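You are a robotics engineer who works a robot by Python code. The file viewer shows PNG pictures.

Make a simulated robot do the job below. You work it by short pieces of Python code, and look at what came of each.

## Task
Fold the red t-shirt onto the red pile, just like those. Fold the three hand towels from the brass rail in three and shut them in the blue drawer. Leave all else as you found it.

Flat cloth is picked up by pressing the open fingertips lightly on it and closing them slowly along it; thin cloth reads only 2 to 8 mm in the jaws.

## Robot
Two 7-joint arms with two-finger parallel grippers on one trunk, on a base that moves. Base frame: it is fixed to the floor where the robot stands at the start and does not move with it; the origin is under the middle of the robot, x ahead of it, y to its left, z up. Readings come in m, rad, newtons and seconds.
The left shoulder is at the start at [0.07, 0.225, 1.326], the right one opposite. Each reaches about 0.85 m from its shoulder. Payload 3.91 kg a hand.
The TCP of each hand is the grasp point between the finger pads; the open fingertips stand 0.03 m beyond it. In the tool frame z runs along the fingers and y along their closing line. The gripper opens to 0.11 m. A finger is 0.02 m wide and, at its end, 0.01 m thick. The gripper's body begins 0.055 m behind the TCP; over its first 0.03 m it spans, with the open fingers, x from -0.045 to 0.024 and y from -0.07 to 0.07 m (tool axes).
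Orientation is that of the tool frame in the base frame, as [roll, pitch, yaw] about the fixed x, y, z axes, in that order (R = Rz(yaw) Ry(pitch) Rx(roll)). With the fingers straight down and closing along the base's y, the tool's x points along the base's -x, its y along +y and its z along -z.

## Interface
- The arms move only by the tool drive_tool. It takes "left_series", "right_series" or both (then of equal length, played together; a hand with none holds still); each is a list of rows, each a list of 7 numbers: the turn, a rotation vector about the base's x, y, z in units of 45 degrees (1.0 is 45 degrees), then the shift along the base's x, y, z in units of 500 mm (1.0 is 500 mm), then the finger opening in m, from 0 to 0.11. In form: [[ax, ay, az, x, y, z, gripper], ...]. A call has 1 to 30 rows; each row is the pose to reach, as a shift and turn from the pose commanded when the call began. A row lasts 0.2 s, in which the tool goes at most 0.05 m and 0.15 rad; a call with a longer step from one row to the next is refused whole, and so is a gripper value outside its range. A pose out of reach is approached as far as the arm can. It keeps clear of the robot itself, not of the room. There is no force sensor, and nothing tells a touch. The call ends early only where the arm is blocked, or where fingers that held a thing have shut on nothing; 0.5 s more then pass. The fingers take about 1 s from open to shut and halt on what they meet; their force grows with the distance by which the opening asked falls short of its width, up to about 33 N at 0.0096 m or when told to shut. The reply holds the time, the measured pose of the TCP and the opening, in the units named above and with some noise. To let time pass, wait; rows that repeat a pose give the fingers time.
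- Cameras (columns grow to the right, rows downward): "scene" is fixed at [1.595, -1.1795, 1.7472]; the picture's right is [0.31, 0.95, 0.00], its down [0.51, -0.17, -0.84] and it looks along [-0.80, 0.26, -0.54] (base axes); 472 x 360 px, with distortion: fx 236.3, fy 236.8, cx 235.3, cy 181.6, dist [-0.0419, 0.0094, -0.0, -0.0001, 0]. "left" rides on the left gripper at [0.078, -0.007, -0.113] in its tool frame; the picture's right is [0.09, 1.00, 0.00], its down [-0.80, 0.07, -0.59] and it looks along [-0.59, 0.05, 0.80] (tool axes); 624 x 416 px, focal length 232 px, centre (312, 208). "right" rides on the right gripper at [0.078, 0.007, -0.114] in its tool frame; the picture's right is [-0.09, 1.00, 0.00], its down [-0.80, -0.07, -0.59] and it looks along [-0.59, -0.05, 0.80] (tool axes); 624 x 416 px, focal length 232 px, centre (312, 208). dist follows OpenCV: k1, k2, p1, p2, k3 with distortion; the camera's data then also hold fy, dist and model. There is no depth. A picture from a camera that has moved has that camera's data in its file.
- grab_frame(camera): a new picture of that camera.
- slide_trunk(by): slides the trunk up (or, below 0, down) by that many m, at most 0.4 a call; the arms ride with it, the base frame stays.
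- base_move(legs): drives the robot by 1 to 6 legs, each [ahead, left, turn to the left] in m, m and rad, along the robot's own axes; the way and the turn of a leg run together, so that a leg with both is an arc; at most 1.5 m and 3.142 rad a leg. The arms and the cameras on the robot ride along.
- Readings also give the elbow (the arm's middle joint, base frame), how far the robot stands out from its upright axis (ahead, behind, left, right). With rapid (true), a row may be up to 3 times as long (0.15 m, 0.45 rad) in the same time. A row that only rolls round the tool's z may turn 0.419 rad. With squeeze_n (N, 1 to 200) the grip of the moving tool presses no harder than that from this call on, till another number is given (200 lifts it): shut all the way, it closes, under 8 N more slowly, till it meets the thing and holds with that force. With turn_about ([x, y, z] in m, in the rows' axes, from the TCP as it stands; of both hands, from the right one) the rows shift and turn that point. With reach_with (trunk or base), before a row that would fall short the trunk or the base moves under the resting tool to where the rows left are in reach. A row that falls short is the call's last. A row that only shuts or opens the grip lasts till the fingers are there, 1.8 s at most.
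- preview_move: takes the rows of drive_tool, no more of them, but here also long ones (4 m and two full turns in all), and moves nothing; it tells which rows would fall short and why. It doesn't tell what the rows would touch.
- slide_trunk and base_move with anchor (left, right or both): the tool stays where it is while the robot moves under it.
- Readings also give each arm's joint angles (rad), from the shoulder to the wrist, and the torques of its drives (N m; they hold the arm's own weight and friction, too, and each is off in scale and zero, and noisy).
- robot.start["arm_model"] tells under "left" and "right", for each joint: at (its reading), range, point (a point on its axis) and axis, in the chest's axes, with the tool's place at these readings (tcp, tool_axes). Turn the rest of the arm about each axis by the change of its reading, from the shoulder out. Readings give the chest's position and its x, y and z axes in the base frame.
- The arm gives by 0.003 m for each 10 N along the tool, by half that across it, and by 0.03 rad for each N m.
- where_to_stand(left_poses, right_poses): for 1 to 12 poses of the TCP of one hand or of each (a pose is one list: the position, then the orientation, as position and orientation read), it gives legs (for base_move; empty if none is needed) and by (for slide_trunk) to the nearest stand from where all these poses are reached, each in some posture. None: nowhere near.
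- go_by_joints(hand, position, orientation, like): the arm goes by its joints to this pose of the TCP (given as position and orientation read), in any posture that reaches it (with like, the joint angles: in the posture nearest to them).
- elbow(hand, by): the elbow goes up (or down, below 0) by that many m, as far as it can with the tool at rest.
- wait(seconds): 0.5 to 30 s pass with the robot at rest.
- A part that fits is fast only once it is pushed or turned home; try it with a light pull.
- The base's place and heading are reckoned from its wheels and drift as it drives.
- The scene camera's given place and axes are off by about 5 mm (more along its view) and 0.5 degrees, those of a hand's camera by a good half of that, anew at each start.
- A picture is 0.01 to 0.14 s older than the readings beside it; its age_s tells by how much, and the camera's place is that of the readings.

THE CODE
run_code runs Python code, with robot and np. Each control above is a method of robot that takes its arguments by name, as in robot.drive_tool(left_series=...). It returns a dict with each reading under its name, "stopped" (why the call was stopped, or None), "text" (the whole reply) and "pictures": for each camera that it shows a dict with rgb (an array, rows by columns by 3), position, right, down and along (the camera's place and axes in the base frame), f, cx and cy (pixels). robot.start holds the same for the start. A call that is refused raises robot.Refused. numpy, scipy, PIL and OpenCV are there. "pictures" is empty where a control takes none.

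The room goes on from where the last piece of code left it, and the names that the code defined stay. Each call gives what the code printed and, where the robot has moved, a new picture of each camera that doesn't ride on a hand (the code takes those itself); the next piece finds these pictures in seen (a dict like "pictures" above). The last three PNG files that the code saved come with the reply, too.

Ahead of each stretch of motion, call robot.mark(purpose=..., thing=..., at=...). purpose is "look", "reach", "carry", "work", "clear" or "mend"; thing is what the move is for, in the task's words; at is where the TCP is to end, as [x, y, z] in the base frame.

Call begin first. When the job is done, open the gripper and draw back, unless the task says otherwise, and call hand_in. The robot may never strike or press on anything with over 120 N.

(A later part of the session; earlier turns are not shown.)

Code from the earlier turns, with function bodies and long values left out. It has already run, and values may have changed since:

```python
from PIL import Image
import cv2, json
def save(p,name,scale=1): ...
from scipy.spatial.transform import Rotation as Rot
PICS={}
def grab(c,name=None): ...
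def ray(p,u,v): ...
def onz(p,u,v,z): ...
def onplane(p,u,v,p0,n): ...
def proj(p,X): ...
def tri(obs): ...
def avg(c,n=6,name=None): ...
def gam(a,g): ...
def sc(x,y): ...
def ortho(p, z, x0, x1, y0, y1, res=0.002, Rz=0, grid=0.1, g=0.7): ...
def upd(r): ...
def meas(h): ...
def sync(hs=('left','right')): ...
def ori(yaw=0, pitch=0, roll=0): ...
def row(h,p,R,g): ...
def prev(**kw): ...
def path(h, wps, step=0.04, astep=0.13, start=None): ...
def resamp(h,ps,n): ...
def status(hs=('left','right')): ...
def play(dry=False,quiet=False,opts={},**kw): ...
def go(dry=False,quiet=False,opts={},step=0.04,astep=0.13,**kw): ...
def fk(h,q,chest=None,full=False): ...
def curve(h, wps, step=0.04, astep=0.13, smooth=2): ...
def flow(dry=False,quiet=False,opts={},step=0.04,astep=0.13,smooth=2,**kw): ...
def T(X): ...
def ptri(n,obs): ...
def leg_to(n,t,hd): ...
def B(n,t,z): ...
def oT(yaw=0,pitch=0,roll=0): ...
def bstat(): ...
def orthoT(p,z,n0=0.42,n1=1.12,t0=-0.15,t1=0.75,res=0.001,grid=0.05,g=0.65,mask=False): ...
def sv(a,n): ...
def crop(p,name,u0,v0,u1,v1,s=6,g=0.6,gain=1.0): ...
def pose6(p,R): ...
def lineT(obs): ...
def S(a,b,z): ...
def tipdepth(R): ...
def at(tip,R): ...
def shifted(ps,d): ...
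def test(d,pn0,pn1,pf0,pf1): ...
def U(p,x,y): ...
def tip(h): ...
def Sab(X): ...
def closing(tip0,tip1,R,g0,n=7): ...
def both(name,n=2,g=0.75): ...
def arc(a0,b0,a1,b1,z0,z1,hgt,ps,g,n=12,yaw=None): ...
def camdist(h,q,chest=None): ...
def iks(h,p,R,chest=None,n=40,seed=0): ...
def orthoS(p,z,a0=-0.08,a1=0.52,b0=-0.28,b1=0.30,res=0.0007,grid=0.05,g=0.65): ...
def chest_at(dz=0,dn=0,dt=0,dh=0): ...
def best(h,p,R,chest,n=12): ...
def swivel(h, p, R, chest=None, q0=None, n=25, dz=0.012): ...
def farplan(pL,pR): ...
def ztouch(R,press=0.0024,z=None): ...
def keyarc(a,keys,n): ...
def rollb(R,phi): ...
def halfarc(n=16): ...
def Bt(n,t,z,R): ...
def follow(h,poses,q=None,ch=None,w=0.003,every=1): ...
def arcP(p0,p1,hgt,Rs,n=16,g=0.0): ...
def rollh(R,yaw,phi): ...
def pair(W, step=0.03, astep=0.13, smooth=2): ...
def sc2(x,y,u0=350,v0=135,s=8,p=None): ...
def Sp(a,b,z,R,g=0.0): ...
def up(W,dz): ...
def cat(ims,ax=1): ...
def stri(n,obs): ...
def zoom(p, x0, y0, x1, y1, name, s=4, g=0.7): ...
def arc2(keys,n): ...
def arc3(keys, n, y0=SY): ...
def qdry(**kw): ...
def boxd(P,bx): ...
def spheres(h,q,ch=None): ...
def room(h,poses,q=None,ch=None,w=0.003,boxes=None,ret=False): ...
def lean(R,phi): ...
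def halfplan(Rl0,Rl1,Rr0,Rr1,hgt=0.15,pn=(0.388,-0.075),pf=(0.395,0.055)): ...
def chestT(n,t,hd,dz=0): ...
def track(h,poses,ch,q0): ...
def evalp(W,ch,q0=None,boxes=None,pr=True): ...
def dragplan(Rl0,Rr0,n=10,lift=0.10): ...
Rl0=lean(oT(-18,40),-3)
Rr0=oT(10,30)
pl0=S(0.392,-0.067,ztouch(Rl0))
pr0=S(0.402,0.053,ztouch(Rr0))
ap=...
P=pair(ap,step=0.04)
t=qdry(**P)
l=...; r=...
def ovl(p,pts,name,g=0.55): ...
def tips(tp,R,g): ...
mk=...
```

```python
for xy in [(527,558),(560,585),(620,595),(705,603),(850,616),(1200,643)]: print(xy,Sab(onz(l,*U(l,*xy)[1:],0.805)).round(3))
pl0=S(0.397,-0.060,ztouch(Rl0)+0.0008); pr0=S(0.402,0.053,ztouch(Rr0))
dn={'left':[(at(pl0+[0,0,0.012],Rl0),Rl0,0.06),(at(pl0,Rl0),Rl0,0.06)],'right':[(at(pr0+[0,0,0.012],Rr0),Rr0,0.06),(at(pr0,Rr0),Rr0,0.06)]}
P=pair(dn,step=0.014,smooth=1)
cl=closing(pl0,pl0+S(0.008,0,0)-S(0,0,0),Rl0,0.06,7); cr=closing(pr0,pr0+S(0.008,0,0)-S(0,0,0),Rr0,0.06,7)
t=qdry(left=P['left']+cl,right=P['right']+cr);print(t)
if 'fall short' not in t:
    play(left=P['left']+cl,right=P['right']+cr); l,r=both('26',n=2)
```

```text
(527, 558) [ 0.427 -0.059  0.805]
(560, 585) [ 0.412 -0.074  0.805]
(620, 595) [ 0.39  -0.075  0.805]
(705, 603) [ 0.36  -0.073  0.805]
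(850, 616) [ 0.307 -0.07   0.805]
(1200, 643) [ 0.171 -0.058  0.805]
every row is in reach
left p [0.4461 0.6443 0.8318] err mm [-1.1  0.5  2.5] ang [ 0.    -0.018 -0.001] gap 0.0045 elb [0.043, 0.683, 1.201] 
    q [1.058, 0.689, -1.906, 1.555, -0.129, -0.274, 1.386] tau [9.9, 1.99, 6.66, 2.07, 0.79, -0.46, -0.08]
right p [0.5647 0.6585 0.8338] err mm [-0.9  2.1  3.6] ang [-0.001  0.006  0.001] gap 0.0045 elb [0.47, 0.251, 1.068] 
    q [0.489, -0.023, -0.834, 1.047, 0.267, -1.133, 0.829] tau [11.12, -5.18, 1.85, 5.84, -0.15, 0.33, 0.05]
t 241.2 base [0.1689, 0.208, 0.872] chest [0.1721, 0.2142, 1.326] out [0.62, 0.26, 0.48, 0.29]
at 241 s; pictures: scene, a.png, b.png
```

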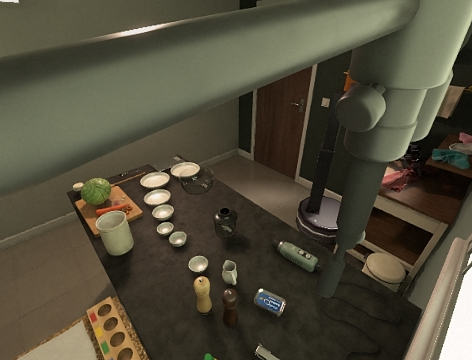

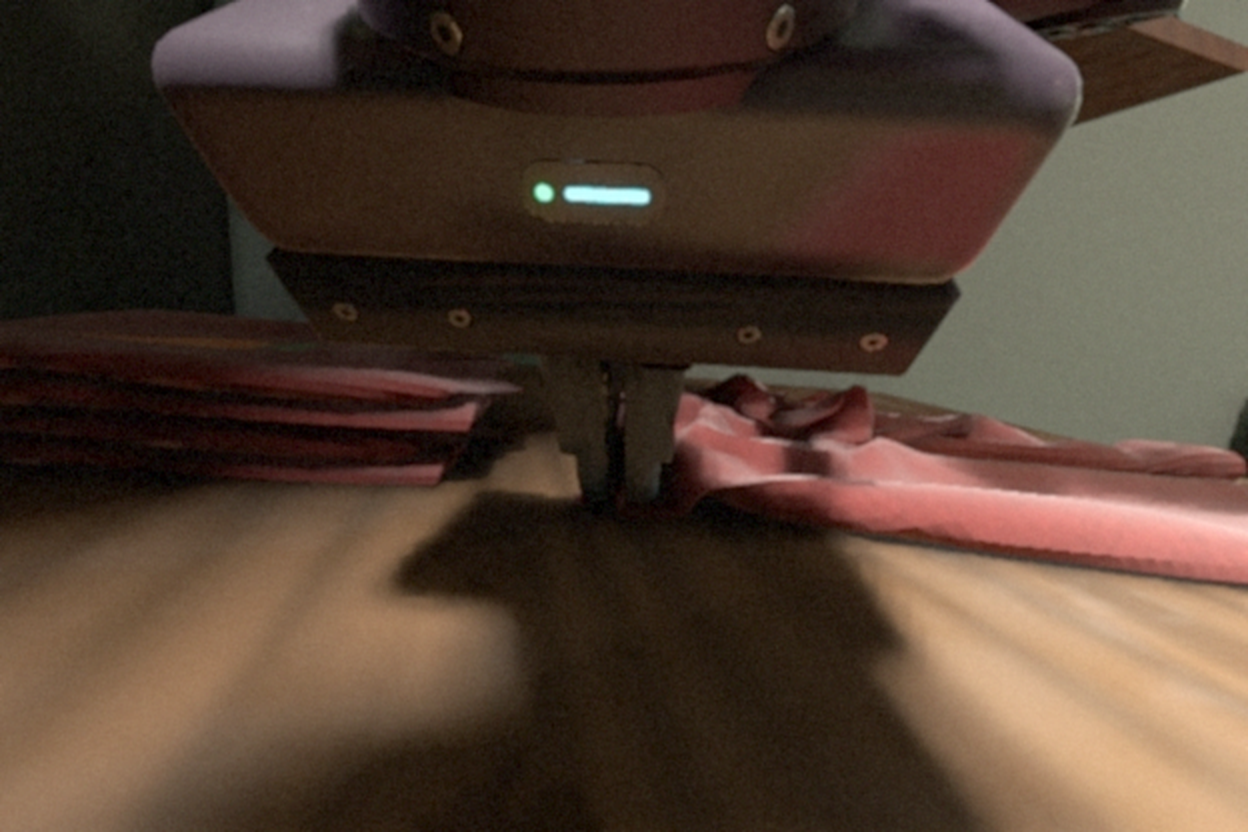

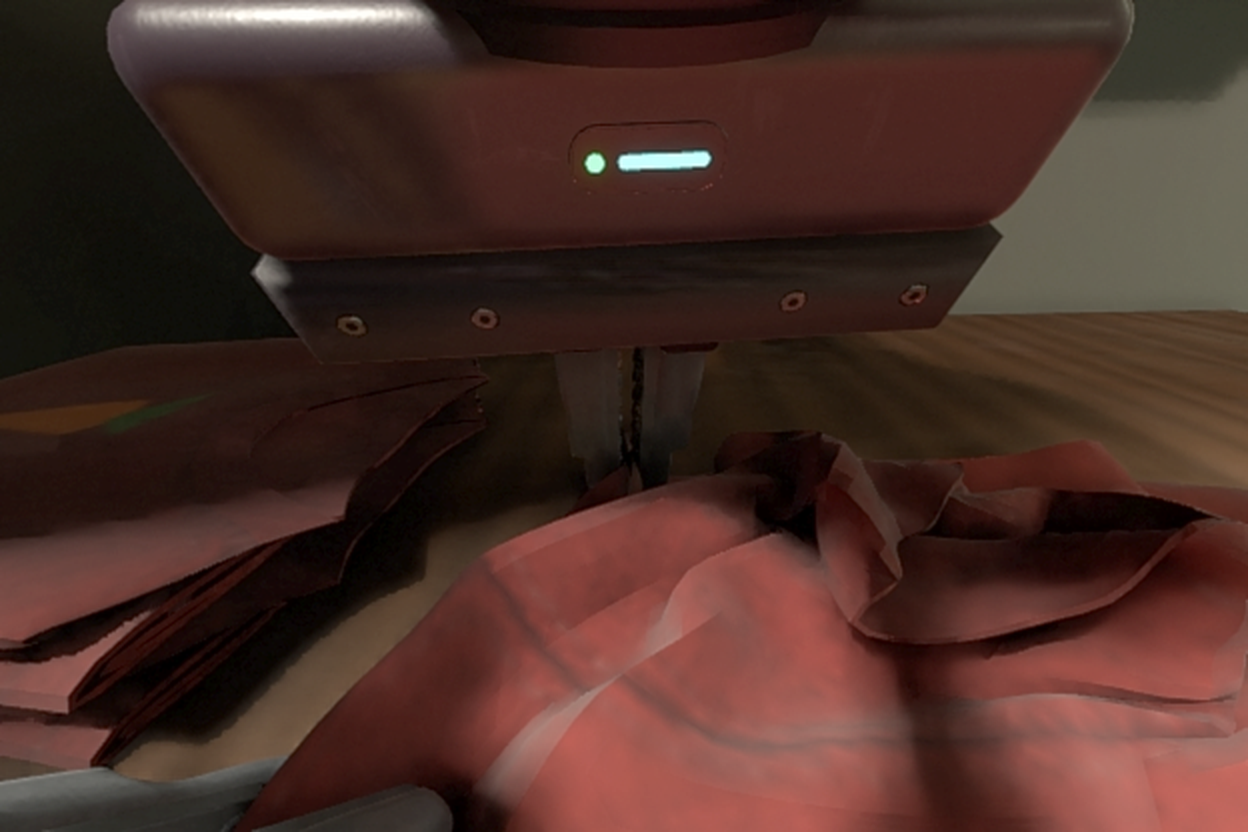

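```python
Rl1=lean(oT(-25,42),18);Rr1=lean(oT(15,22),38)
pl0=tip('left');pr0=tip('right'); print(Sab(pl0),Sab(pr0))
A={'left':arcP(pl0,S(0.07,-0.037,0.836),0.148,[Rl0,Rl1],16),'right':arcP(pr0,S(0.08,0.081,0.84),0.148,[Rr0,Rr1],16)}
t=qdry(**A);print(t);room('left',A['left']);room('right',A['right'])
if 'fall short' not in t:
    robot.mark(purpose='work',thing='red t-shirt (fold in half)',at=[float(x) for x in A['left'][-1][0]])
    play(**{h:A[h][:10] for h in A}); l,r=both('27',n=2); S1=avg('scene',4); crop(S1,'c.png',370,135,472,225,s=8)
```

```text
[ 0.4056 -0.0606  0.8093] [0.4122 0.0522 0.8077]
every row is in reach
left {'wall': (0.028, 'upper', 2), 'table': (0.077, 'cam', 15)}
right {'shelf': (0.075, 'hand', 5), 'table': (0.056, 'hand', 15)}
left p [0.4934 0.4134 0.9874] err mm [-1.   0.5  0. ] ang [ 0.     0.003 -0.002] gap 0.0042 elb [0.183, 0.645, 1.202] 
    q [1.143, 0.216, -1.677, 1.981, -1.011, -1.058, 2.061] tau [9.82, -2.85, 8.39, 5.1, 0.76, -0.48, -0.13]
right p [0.6181 0.4247 0.9896] err mm [-1.3  0.7  0.3] ang [-0.004  0.002 -0.   ] gap 0.0043 elb [0.394, 0.041, 1.037] 
    q [-0.26, 0.175, 0.19, 2.213, -1.0, -1.037, 1.311] tau [6.15, 1.34, 2.61, 8.35, 0.96, 0.56, -0.03]
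t 245.3 base [0.1689, 0.2079, 0.872] chest [0.174, 0.2138, 1.327] out [0.48, 0.26, 0.33, 0.36]
at 247 s; pictures: scene, a.png, b.png, c.png
```

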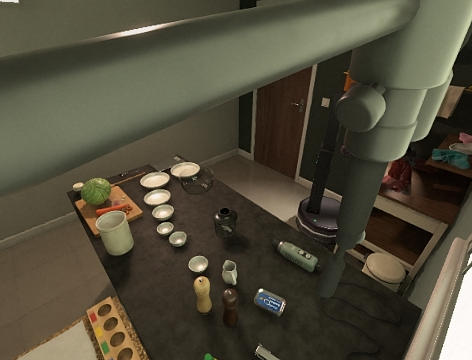

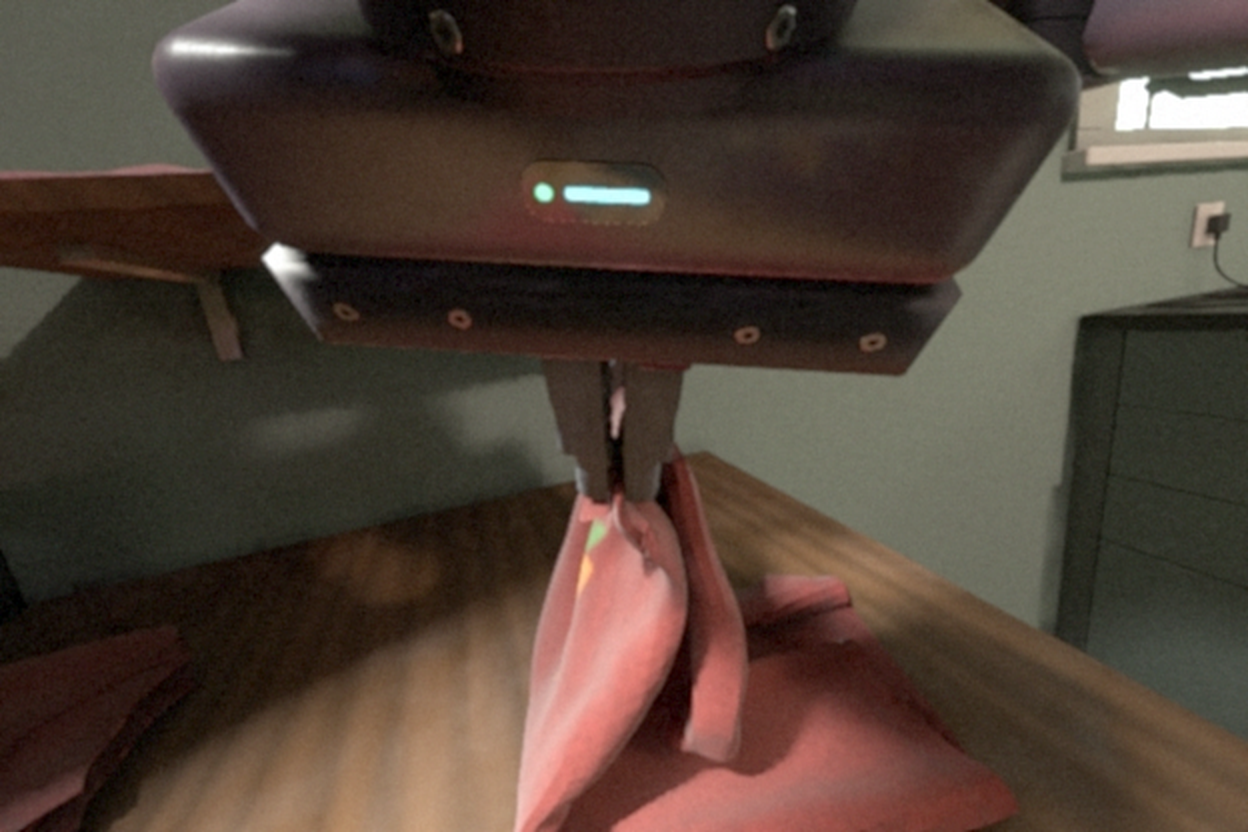

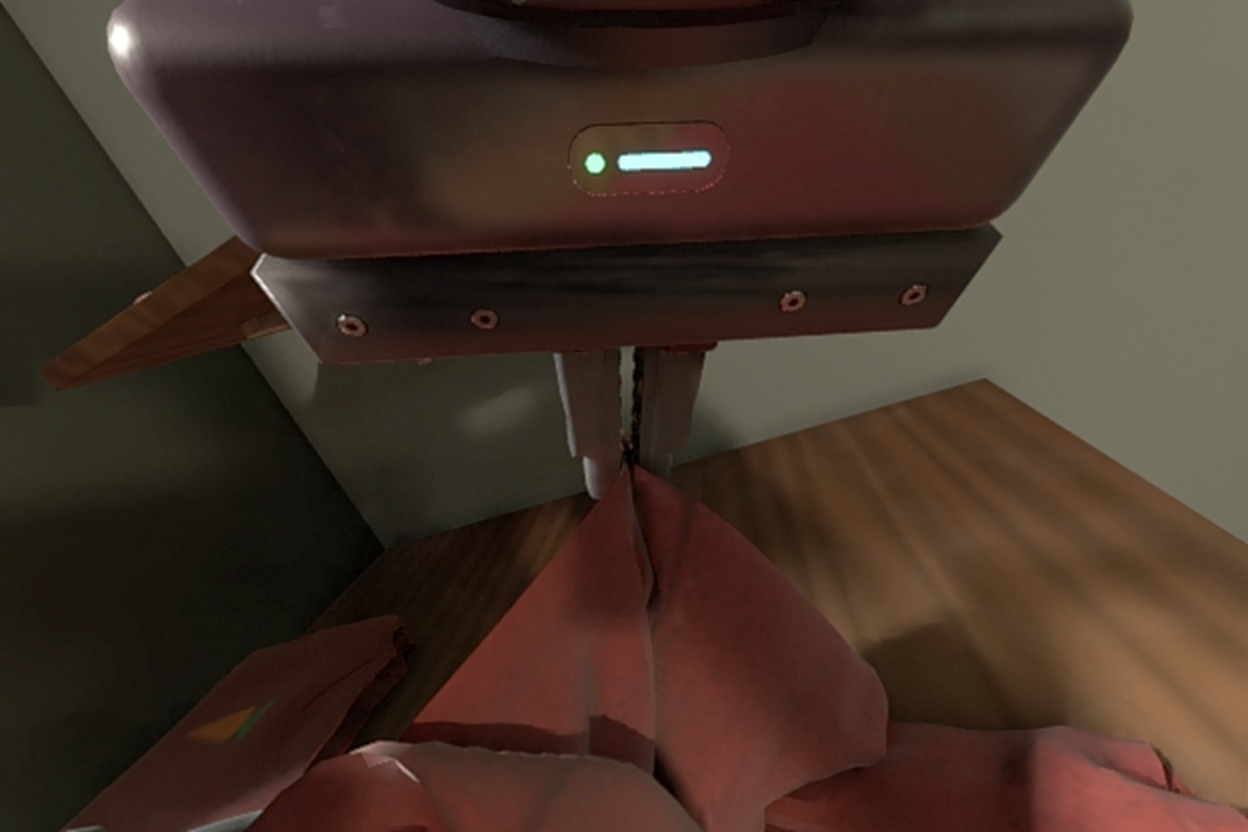

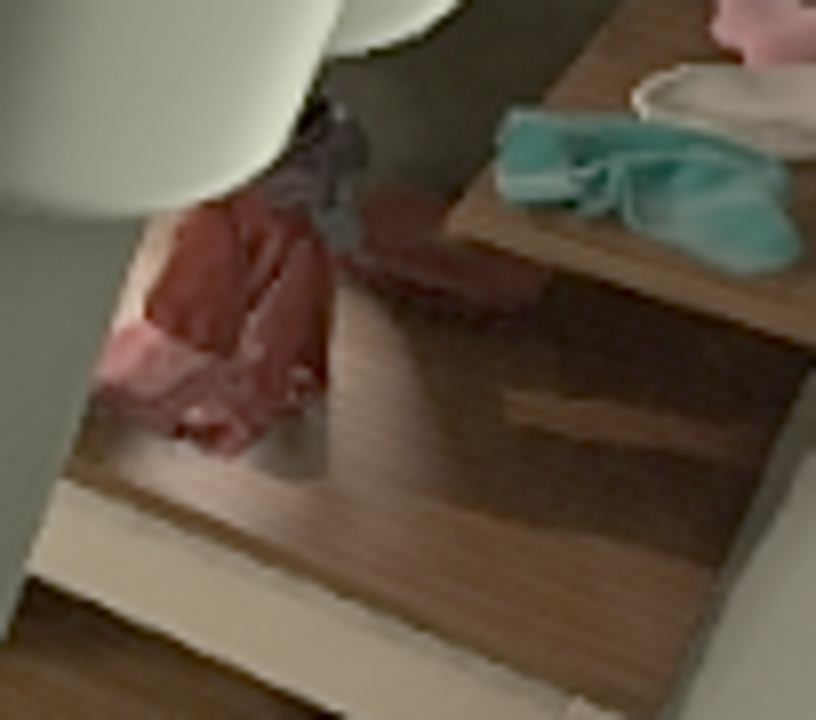

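```python
for xy,z in [((1018,812),0.805),((940,722),0.81),((850,604),0.812),((846,580),0.823),((770,577),0.825),((715,762),0.83),((520,828),0.81)]: print(xy,Sab(onz(l,*U(l,*xy)[1:],z)).round(3))
print(Sab(onz(r,*U(r,1160,745)[1:],0.822)).round(3),Sab(onz(r,*U(r,950,724)[1:],0.81)).round(3))
stri('far hem',[U(l,842,578),U(r,1158,744)])
print(Sab(tip('left')),Sab(tip('right')),Sab(l['position']))
Image.fromarray(orthoS(l,0.812,a0=-0.06,a1=0.35,b0=-0.12,b1=0.18,res=0.0005)).save('a.png')
```

```text
(1018, 812) [ 0.031 -0.056  0.805]
(940, 722) [ 0.037 -0.018  0.81 ]
(850, 604) [0.037 0.069 0.812]
(846, 580) [0.034 0.079 0.823]
(770, 577) [0.083 0.09  0.825]
(715, 762) [ 0.15  -0.041  0.83 ]
(520, 828) [ 0.237 -0.044  0.81 ]
[0.051 0.102 0.822] [0.11  0.105 0.81 ]
far hem [0.043 0.093 0.823] [[np.float64(8.7), np.float64(3.7)], [np.float64(-27.0), np.float64(-17.4)]]
[ 0.1742 -0.0453  0.9645] [0.1833 0.0709 0.967 ] [ 0.171  -0.1971  1.0246]
at 247 s; pictures: a.png
```

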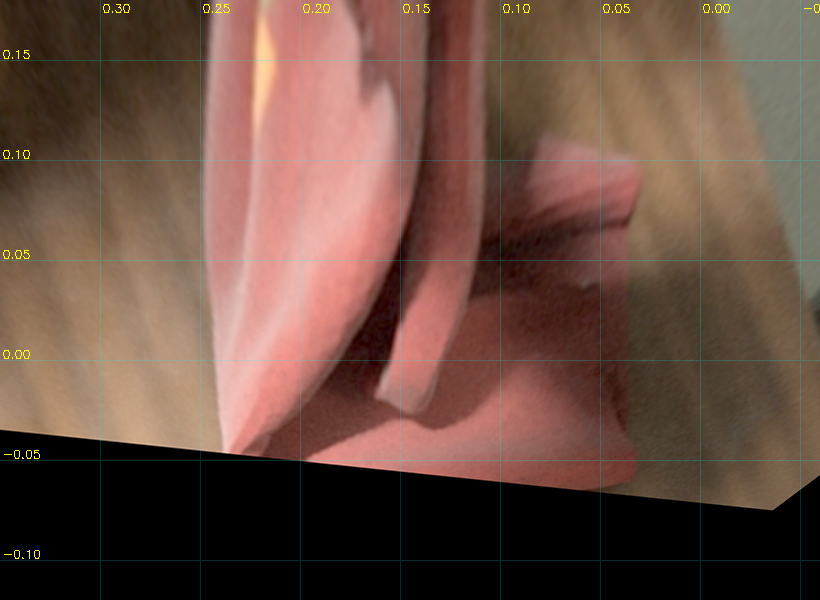

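```python
A2={'left':arcP(pl0,S(0.080,-0.037,0.834),0.148,[Rl0,Rl1],16),'right':arcP(pr0,S(0.086,0.080,0.836),0.148,[Rr0,Rr1],16)}
W={h:A2[h][10:] for h in A2}
t=qdry(**W);print(t)
if 'fall short' not in t:
    play(**W); l,r=both('28',n=2); S1=avg('scene',4); crop(S1,'c.png',370,135,472,225,s=8)
```

```text
every row is in reach
left p [0.5128 0.3199 0.8563] err mm [-1.5  0.9 -0.2] ang [-0.    -0.003  0.001] gap 0.0042 elb [0.265, 0.548, 1.178] 
    q [1.063, -0.215, -2.122, 1.529, -0.613, -1.131, 1.969] tau [8.29, -6.62, 7.6, 4.27, 0.55, -0.35, -0.18]
right p [0.6416 0.3254 0.8553] err mm [-1.2  0.7  0.6] ang [-0.004  0.002 -0.003] gap 0.0042 elb [0.347, -0.02, 1.065] 
    q [-0.532, 0.169, 0.424, 1.85, -0.862, -0.311, 0.901] tau [1.82, 2.83, 4.73, 8.38, 0.55, 0.99, -0.03]
t 249.2 base [0.1689, 0.2079, 0.872] chest [0.1742, 0.2121, 1.3272] out [0.42, 0.26, 0.29, 0.45]
at 249 s; pictures: scene, a.png, b.png, c.png
```

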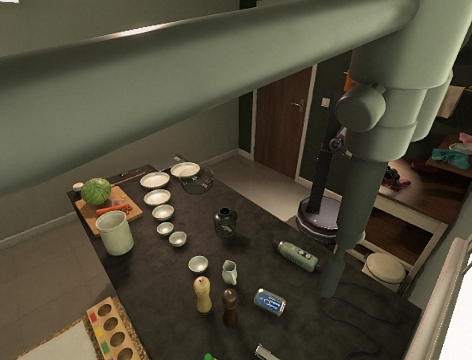

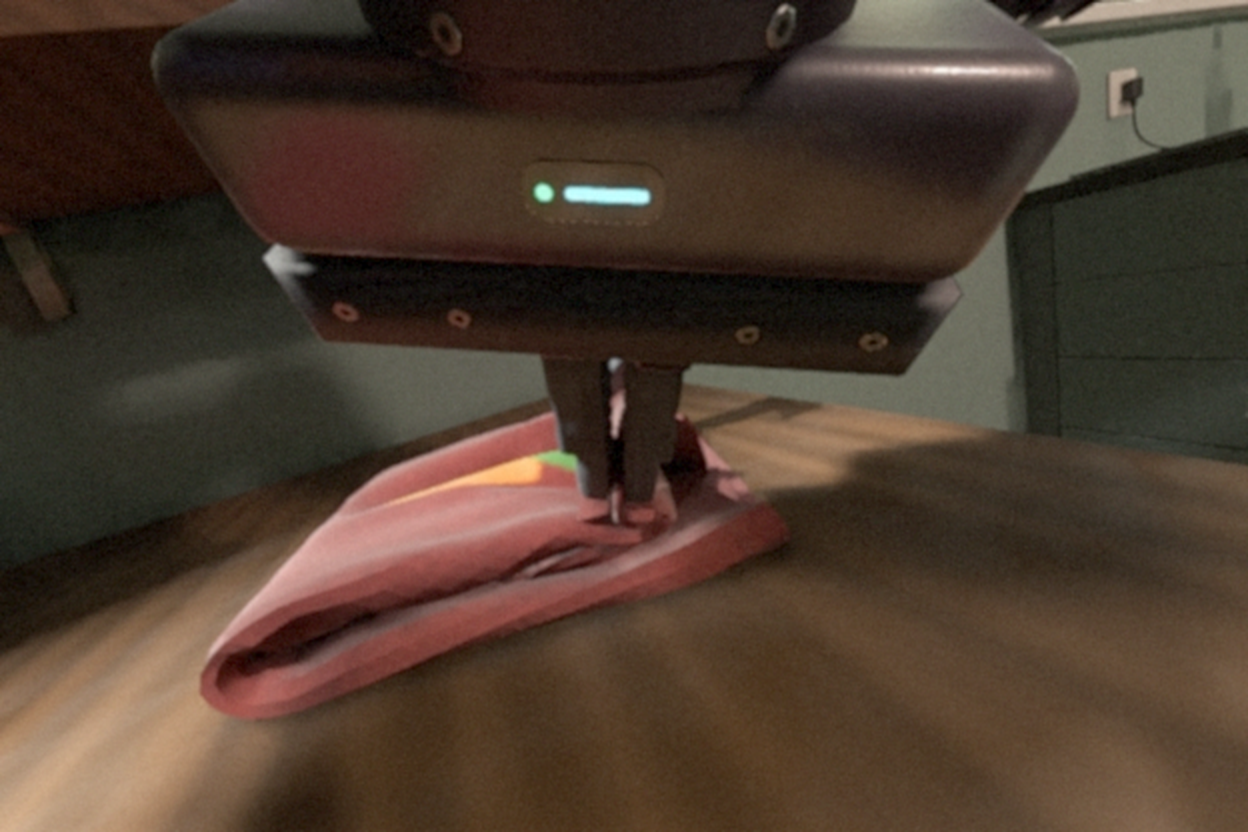

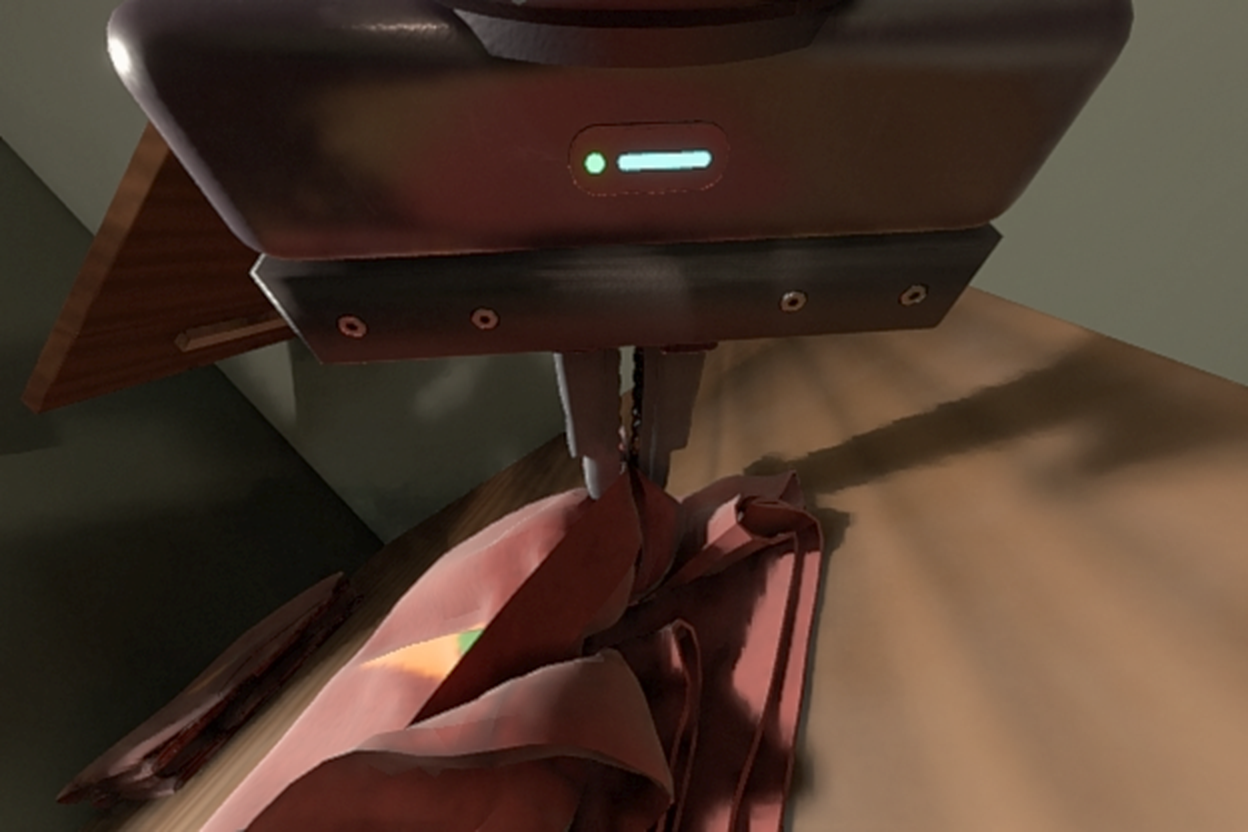

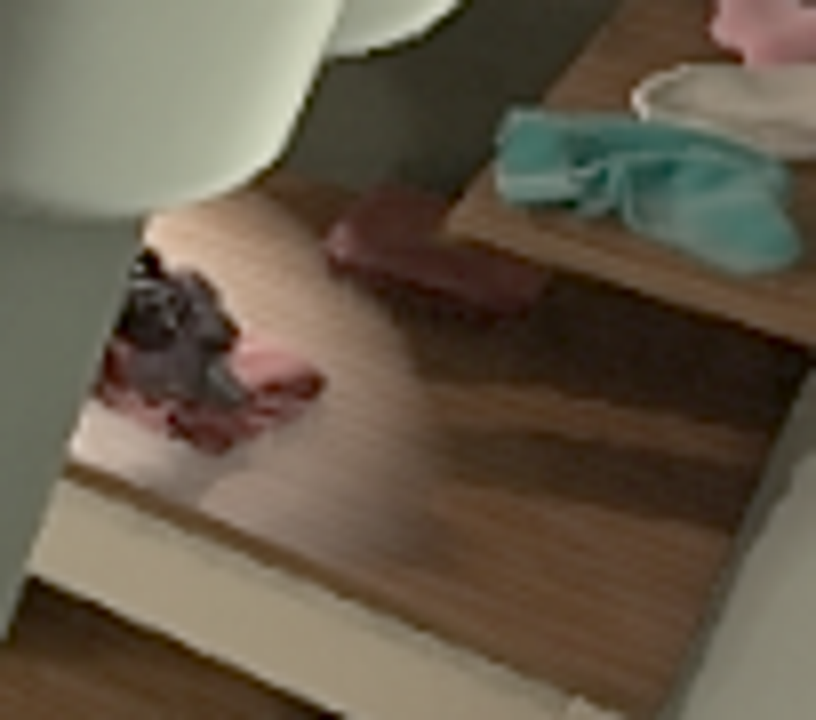

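```python
Rl2=lean(oT(-25,42),10);Rl3=lean(oT(-20,38),3)
Wl=[Sp(0.073,-0.037,0.836,Rl1,0.016),Sp(0.064,-0.037,0.838,Rl1,0.03),Sp(0.048,-0.037,0.839,Rl1,0.034),Sp(0.03,-0.037,0.839,Rl2,0.036),Sp(0.012,-0.037,0.842,Rl2,0.036),Sp(0.005,-0.04,0.865,Rl2,0.04),Sp(0.03,-0.05,0.90,Rl3,0.04),Sp(0.08,-0.06,0.93,oT(-12,36),0.04)]
Wr=[Sp(0.079,0.081,0.838,Rr1,0.016),Sp(0.070,0.083,0.842,Rr1,0.03),Sp(0.054,0.084,0.845,Rr1,0.034),Sp(0.036,0.084,0.846,Rr1,0.036),Sp(0.018,0.084,0.849,Rr1,0.036),Sp(0.01,0.084,0.872,Rr1,0.04),Sp(0.035,0.084,0.905,lean(oT(20,26),30),0.04),Sp(0.085,0.085,0.935,lean(oT(27,30),22),0.04)]
W={'left':path('left',Wl,0.04,0.14),'right':path('right',Wr,0.04,0.14)}
print(len(W['left']),len(W['right']))
P=pair({'left':Wl,'right':Wr},step=0.02,smooth=0.7)
t=qdry(**P);print(len(P['left']),t);room('left',P['left']);room('right',P['right'])
if 'fall short' not in t:
    robot.mark(purpose='clear',thing='red t-shirt',at=[float(x) for x in Wl[-1][0]])
    play(**P); l,r=both('29',n=3); S1=avg('scene',4); crop(S1,'c.png',370,135,472,225,s=8)
```

```text
10 10
11 every row is in reach
left {'table': (0.078, 'cam', 0)}
right {'table': (0.057, 'hand', 0)}
left p [0.4914 0.3202 0.9545] err mm [-1.6  1.3  0.2] ang [ 0.004  0.001 -0.   ] gap 0.04 elb [0.162, 0.555, 1.092] 
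    q [0.67, 0.077, -1.515, 1.857, -0.82, -1.36, 1.831] tau [7.35, -9.02, 6.47, 7.79, 0.97, -0.29, -0.07]
right p [0.6449 0.327  0.9559] err mm [-0.9  0.4  0.4] ang [-0.     0.002 -0.005] gap 0.0395 elb [0.366, -0.049, 1.08] 
    q [-0.59, 0.281, 0.466, 2.206, -0.932, -0.539, 0.981] tau [1.9, 3.24, 4.79, 7.67, 0.72, 0.9, 0.03]
t 251.9 base [0.1689, 0.208, 0.872] chest [0.1738, 0.2126, 1.3273] out [0.42, 0.26, 0.29, 0.44]
at 252 s; pictures: scene, a.png, b.png, c.png
```

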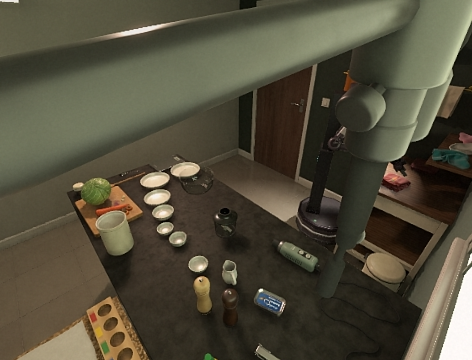

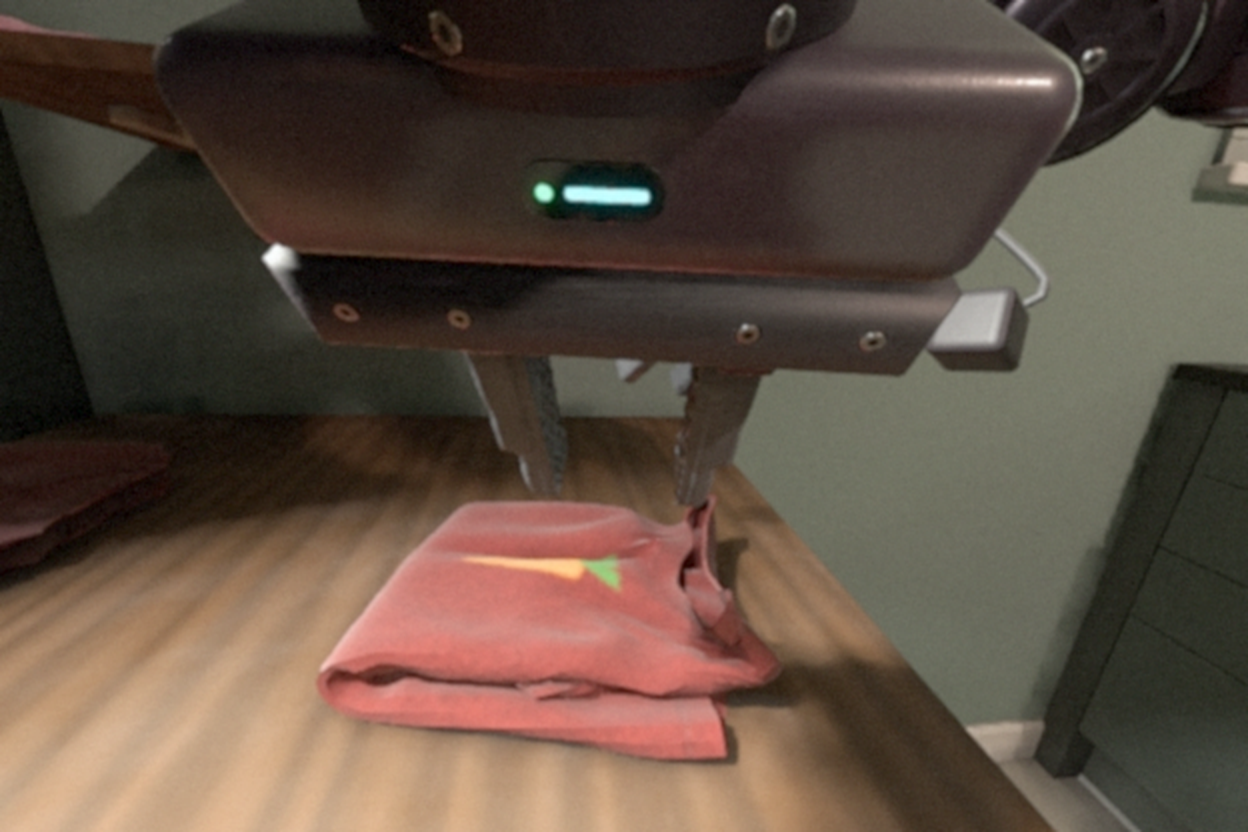

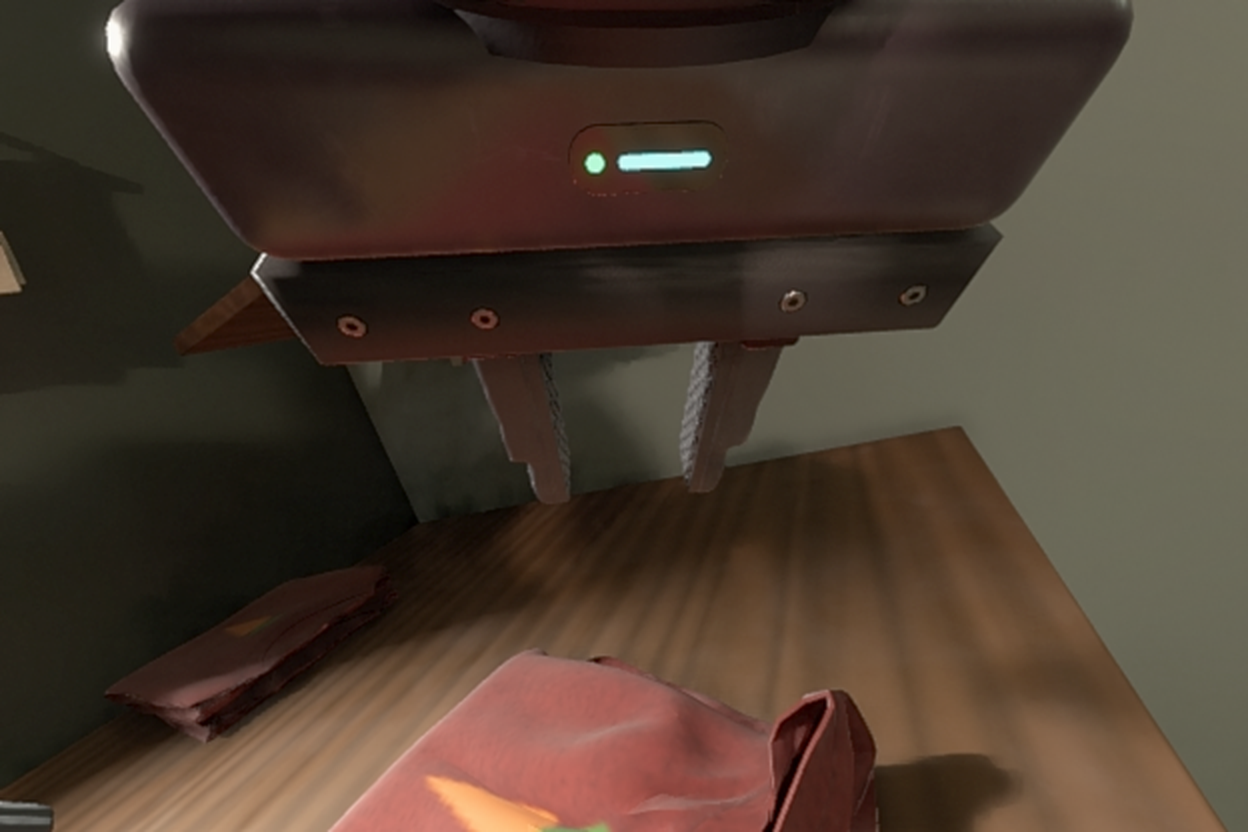

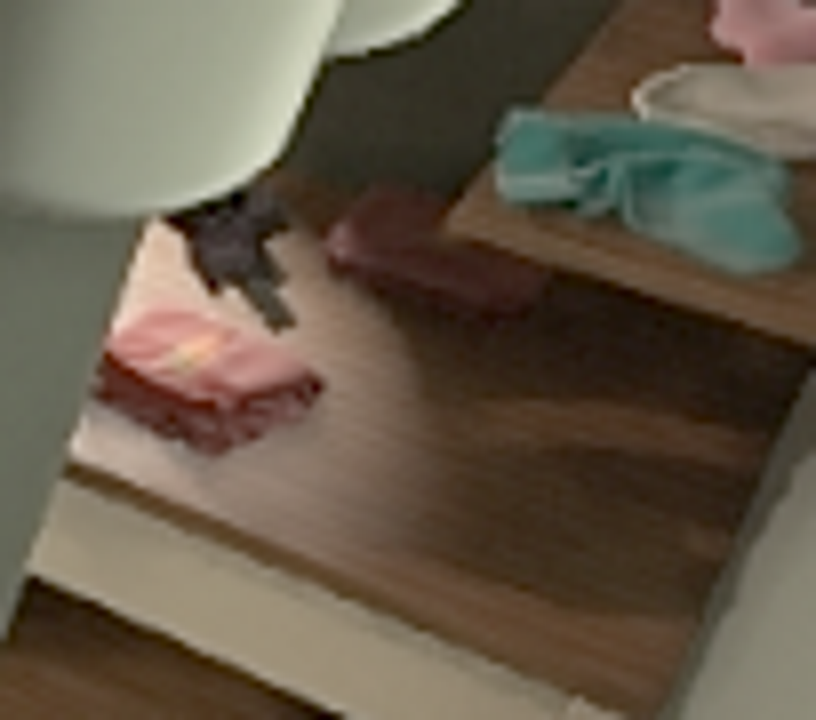

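```python
l=avg('left',8,'L29');r=avg('right',8,'R29')
stri('carrot tip',[U(l,462,559),U(r,428,777)])
stri('far fold corner',[U(l,466,503),U(r,527,650)])
stri('far collar top',[U(l,712,495),U(r,832,690)])
stri('near fold apex',[U(l,317,683),U(PICS['L28'],201,685)])
stri('near hem',[U(l,727,756),U(PICS['L28'],789,540)])
for xy,z in [((317,683),0.812),((360,722),0.803),((540,742),0.803),((727,756),0.803),((780,672),0.83),((660,695),0.83),((400,567),0.82),((370,610),0.82),((466,503),0.825),((620,506),0.835)]: 
    X=onz(l,*U(l,*xy)[1:],z); print(xy,Sab(X).round(3),T(X).round(3))
for xy,z in [((527,650),0.825),((340,825),0.82),((610,657),0.82),((770,722),0.83),((875,790),0.81)]: 
    X=onz(r,*U(r,*xy)[1:],z); print('R',xy,Sab(X).round(3),T(X).round(3))
Image.fromarray(orthoS(l,0.825,a0=-0.06,a1=0.30,b0=-0.12,b1=0.18,res=0.0005)).save('a.png')
zoom(l,300,470,800,780,'b.png',3)
```

```text
carrot tip [0.184 0.008 0.835] [[np.float64(0.4), np.float64(1.1)], [np.float64(-0.4), np.float64(-1.8)]]
far fold corner [0.221 0.084 0.826] [[np.float64(0.2), np.float64(0.4)], [np.float64(-0.2), np.float64(-0.6)]]
far collar top [0.04  0.096 0.85 ] [[np.float64(0.1), np.float64(0.1)], [np.float64(-0.1), np.float64(-0.2)]]
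near fold apex [ 0.211 -0.071  0.819] [[np.float64(0.0), np.float64(-0.0)], [np.float64(-0.0), np.float64(0.0)]]
near hem [ 0.032 -0.056  0.805] [[np.float64(1.3), np.float64(0.9)], [np.float64(-1.9), np.float64(-0.2)]]
(317, 683) [ 0.217 -0.066  0.812] [0.634 0.21  0.812]
(360, 722) [ 0.192 -0.072  0.803] [0.62  0.187 0.803]
(540, 742) [ 0.111 -0.065  0.803] [0.603 0.108 0.803]
(727, 756) [ 0.031 -0.055  0.803] [0.589 0.029 0.803]
(780, 672) [ 0.01  -0.032  0.83 ] [0.604 0.001 0.83 ]
(660, 695) [ 0.062 -0.055  0.83 ] [0.598 0.058 0.83 ]
(400, 567) [0.226 0.01  0.82 ] [0.709 0.195 0.82 ]
(370, 610) [ 0.219 -0.027  0.82 ] [0.672 0.199 0.82 ]
(466, 503) [0.221 0.084 0.825] [0.778 0.169 0.825]
(620, 506) [0.104 0.091 0.835] [0.75  0.055 0.835]
R (527, 650) [0.224 0.085 0.825] [0.78  0.171 0.825]
R (340, 825) [ 0.23  -0.023  0.82 ] [0.679 0.209 0.82 ]
R (610, 657) [0.169 0.103 0.82 ] [0.781 0.114 0.82 ]
R (770, 722) [0.066 0.092 0.83 ] [0.74  0.019 0.83 ]
R (875, 790) [0.036 0.096 0.81 ] [ 0.735 -0.011  0.81 ]
at 252 s; pictures: a.png, b.png
```

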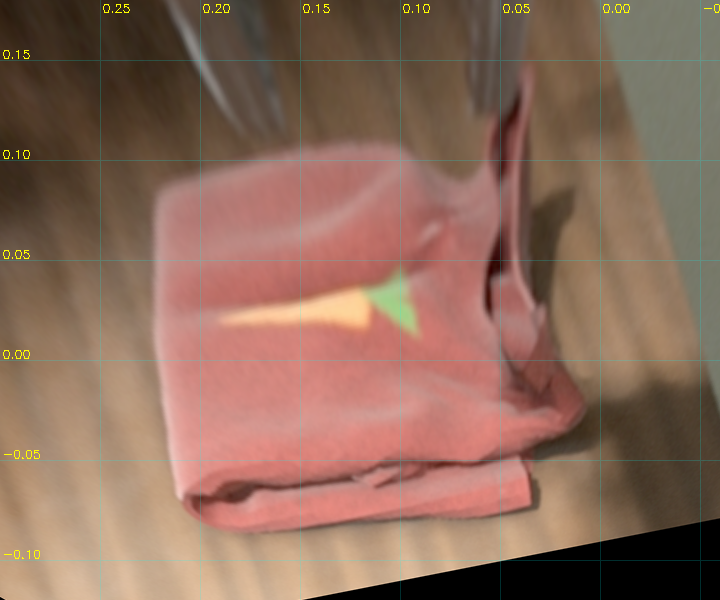

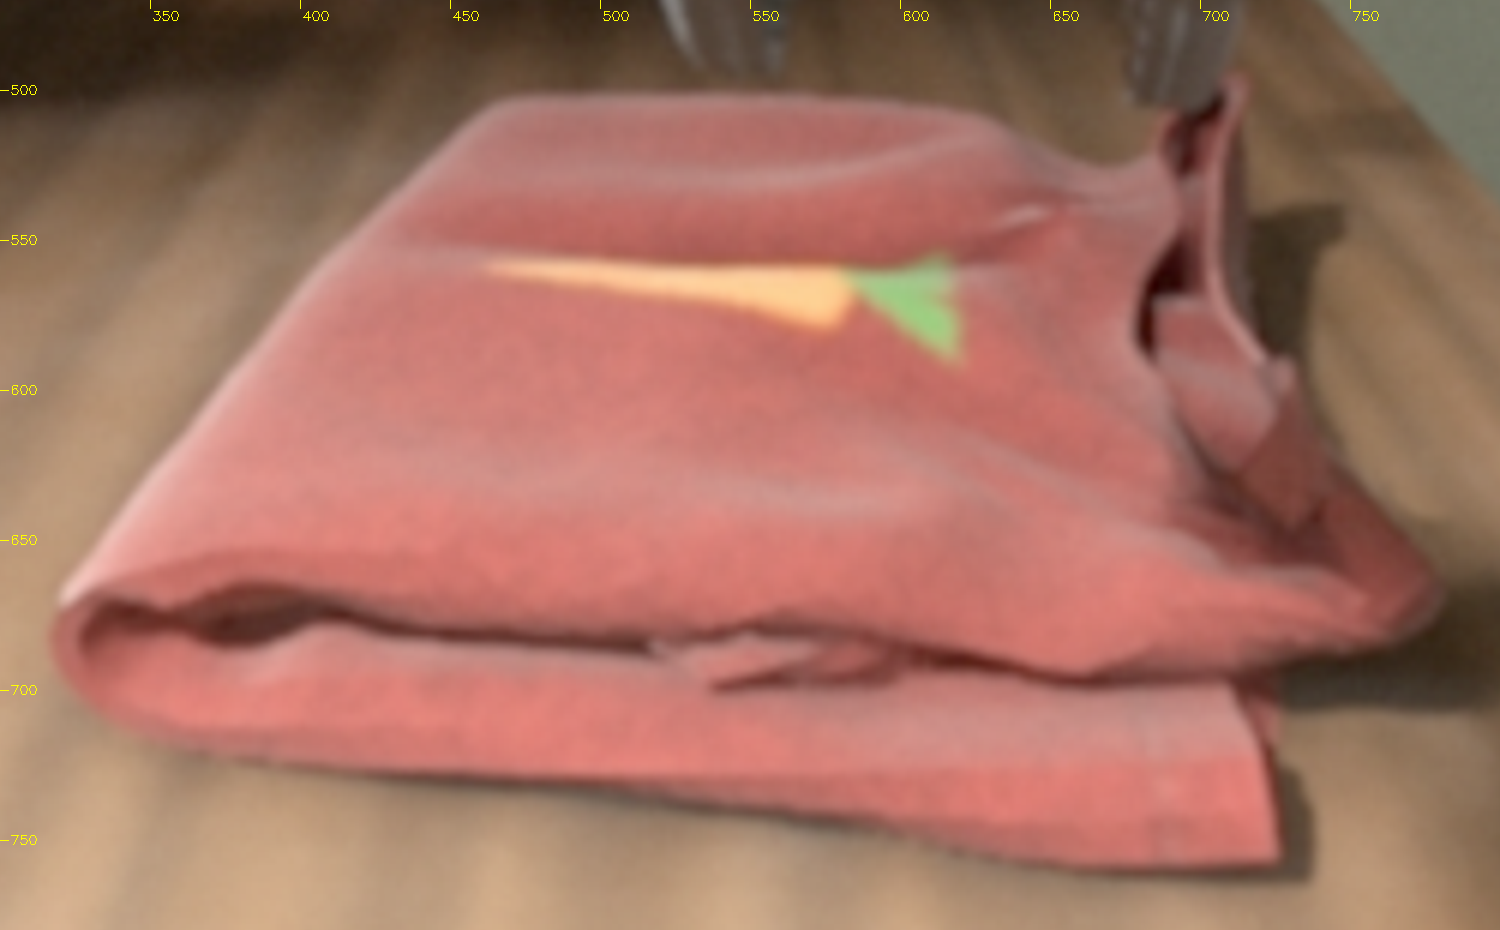

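```python
Rl0=lean(oT(-5,41),-4);Rr0=lean(oT(20,32),-4)
pl0=S(0.204,-0.048,ztouch(Rl0)+0.003); pr0=S(0.211,0.061,ztouch(Rr0)+0.003)
ap={'left':[(at(S(0.17,-0.052,0.90),Rl0),Rl0,0.046),(at(pl0+[0,0,0.045],Rl0),Rl0,0.046)],
    'right':[(at(S(0.175,0.067,0.90),Rr0),Rr0,0.05),(at(pr0+[0,0,0.045],Rr0),Rr0,0.05)]}
P=pair(ap,step=0.035)
def ydir(R): 
    y=R.as_matrix()[:,1].copy(); y[2]=0; return y/np.linalg.norm(y)
pl1=pl0-0.019*ydir(Rl0); pr1=pr0-0.021*ydir(Rr0)
ex={'left':[(at(pl0,Rl0),Rl0,0.046),(at(pl1,Rl0),Rl0,0.0)],'right':[(at(pr0,Rr0),Rr0,0.05),(at(pr1,Rr0),Rr0,0.0)]}
print(qdry(**{h:P[h]+ex[h] for h in P}),Sab(pl1),Sab(pr1),T(pl1),T(pr1))
dy=Rot.from_euler('z',13,degrees=True)
for bs in [(0.26,0.13,48,0),(0.26,0.13,48,-0.06),(0.27,0.15,52,0),(0.27,0.15,52,-0.05),(0.275,0.16,58,0)]:
    print(bs); ch=chestT(*bs)
    W={'left':[],'right':[]}
    for t_,z_,le in [(0.33,0.86,0),(0.38,0.875,4),(0.45,0.885,8),(0.53,0.88,10),(0.58,0.86,12),(0.605,0.84,12)]:
        a_=rollh(dy*Rl0,0,le); b_=rollh(dy*Rr0,0,le)
        W['left'].append(Bt(0.742,t_,z_,a_)[:1]+(a_,0) if False else (at(B(0.742,t_,z_),a_),a_,0)); W['right'].append((at(B(0.863,t_,z_),b_),b_,0))
    Q=evalp(W,ch); print('    ',Q['right'][-1].round(2),Q['left'][0].round(2))
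```

```text
every row is in reach [ 0.1854 -0.0439  0.8087] [0.1943 0.0737 0.8072] [0.6455 0.1729 0.8087] [0.7605 0.1464 0.8072]
(0.26, 0.13, 48, 0)
   left err 0.0001 @ 0 cam 0.11 {'wall': (0.023, 'hand', 5)}
   right err 0.0001 @ 0 cam 0.107 {}
   arms (np.float64(0.003), 'hand', 'cam', 0)
     [ 0.81  0.   -0.6   0.55 -0.06 -0.73  0.9 ] [ 0.9   0.02 -1.62  1.3  -0.38 -0.73  1.51]
(0.26, 0.13, 48, -0.06)
   left err 0.0001 @ 0 cam 0.11 {'wall': (0.023, 'hand', 5)}
   right err 0.0001 @ 0 cam 0.1 {'shelf': (0.033, 'wrist', 2)}
   arms (np.float64(0.003), 'hand', 'cam', 0)
     [ 0.79  0.1  -0.61  0.83 -0.19 -0.92  1.01] [ 0.91  0.05 -1.47  1.44 -0.57 -0.83  1.55]
(0.27, 0.15, 52, 0)
   left err 0.0001 @ 0 cam 0.11 {'wall': (0.023, 'hand', 5)}
   right err 0.0001 @ 0 cam 0.108 {'shelf': (0.037, 'fore', 1)}
   arms (np.float64(0.003), 'hand', 'cam', 0)
     [ 0.63  0.17 -0.55  0.9  -0.08 -0.85  0.95] [ 0.89 -0.06 -1.67  1.28 -0.38 -0.74  1.51]
(0.27, 0.15, 52, -0.05)
   left err 0.0001 @ 0 cam 0.11 {'wall': (0.023, 'hand', 5)}
   right err 0.0001 @ 0 cam 0.101 {'shelf': (0.03, 'fore', 2)}
   arms (np.float64(0.003), 'hand', 'cam', 0)
     [ 0.63  0.23 -0.55  1.06 -0.2  -0.98  1.05] [ 0.9  -0.03 -1.54  1.4  -0.53 -0.83  1.54]
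(0.275, 0.16, 58, 0)
   left err 0.0001 @ 0 cam 0.11 {'wall': (0.023, 'hand', 5)}
   right err 0.0001 @ 0 cam 0.108 {'shelf': (0.034, 'wrist', 1)}
   arms (np.float64(0.003), 'hand', 'cam', 0)
     [ 0.47  0.3  -0.45  1.11 -0.09 -0.91  0.98] [ 0.87 -0.17 -1.7   1.22 -0.38 -0.72  1.47]
at 252 s; pictures: scene
```

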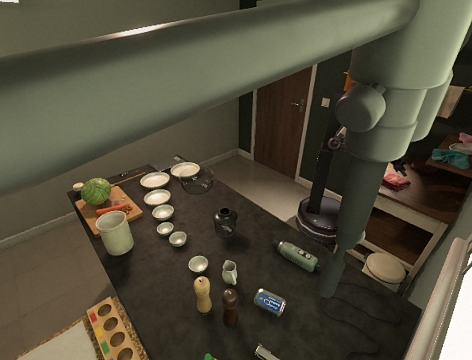

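```python
robot.mark(purpose='reach',thing='red t-shirt (fold edge)',at=[float(x) for x in at(pl0,Rl0)])
play(**P); l,r=both('30',n=3)
ovl(l,tips(pl0,Rl0,0.046)+tips(pr0,Rr0,0.05),'a.png',0.7);ovl(r,tips(pr0,Rr0,0.05)+tips(pr0+[0,0,0.022],Rr0,0.05),'b.png',0.7)
```

```text
left p [0.4849 0.4438 0.8767] err mm [-1.7  1.6  0.3] ang [ 0.001  0.001 -0.   ] gap 0.0461 elb [0.153, 0.651, 1.184] 
    q [1.091, 0.3, -2.014, 1.806, -0.227, -0.981, 1.902] tau [9.46, -3.32, 8.44, 5.76, 1.17, -0.22, -0.14]
right p [0.5994 0.462  0.8776] err mm [-1.5  2.6 -0.5] ang [ 0.004  0.    -0.004] gap 0.0485 elb [0.503, 0.04, 1.061] 
    q [-0.016, 0.52, -0.59, 1.895, -0.014, -1.234, 0.82] tau [9.31, 0.84, 5.75, 8.13, 0.64, 0.25, -0.04]
t 254.2 base [0.1689, 0.2079, 0.872] chest [0.1742, 0.2141, 1.3267] out [0.49, 0.26, 0.36, 0.44]
at 254 s; pictures: scene, a.png, b.png
```

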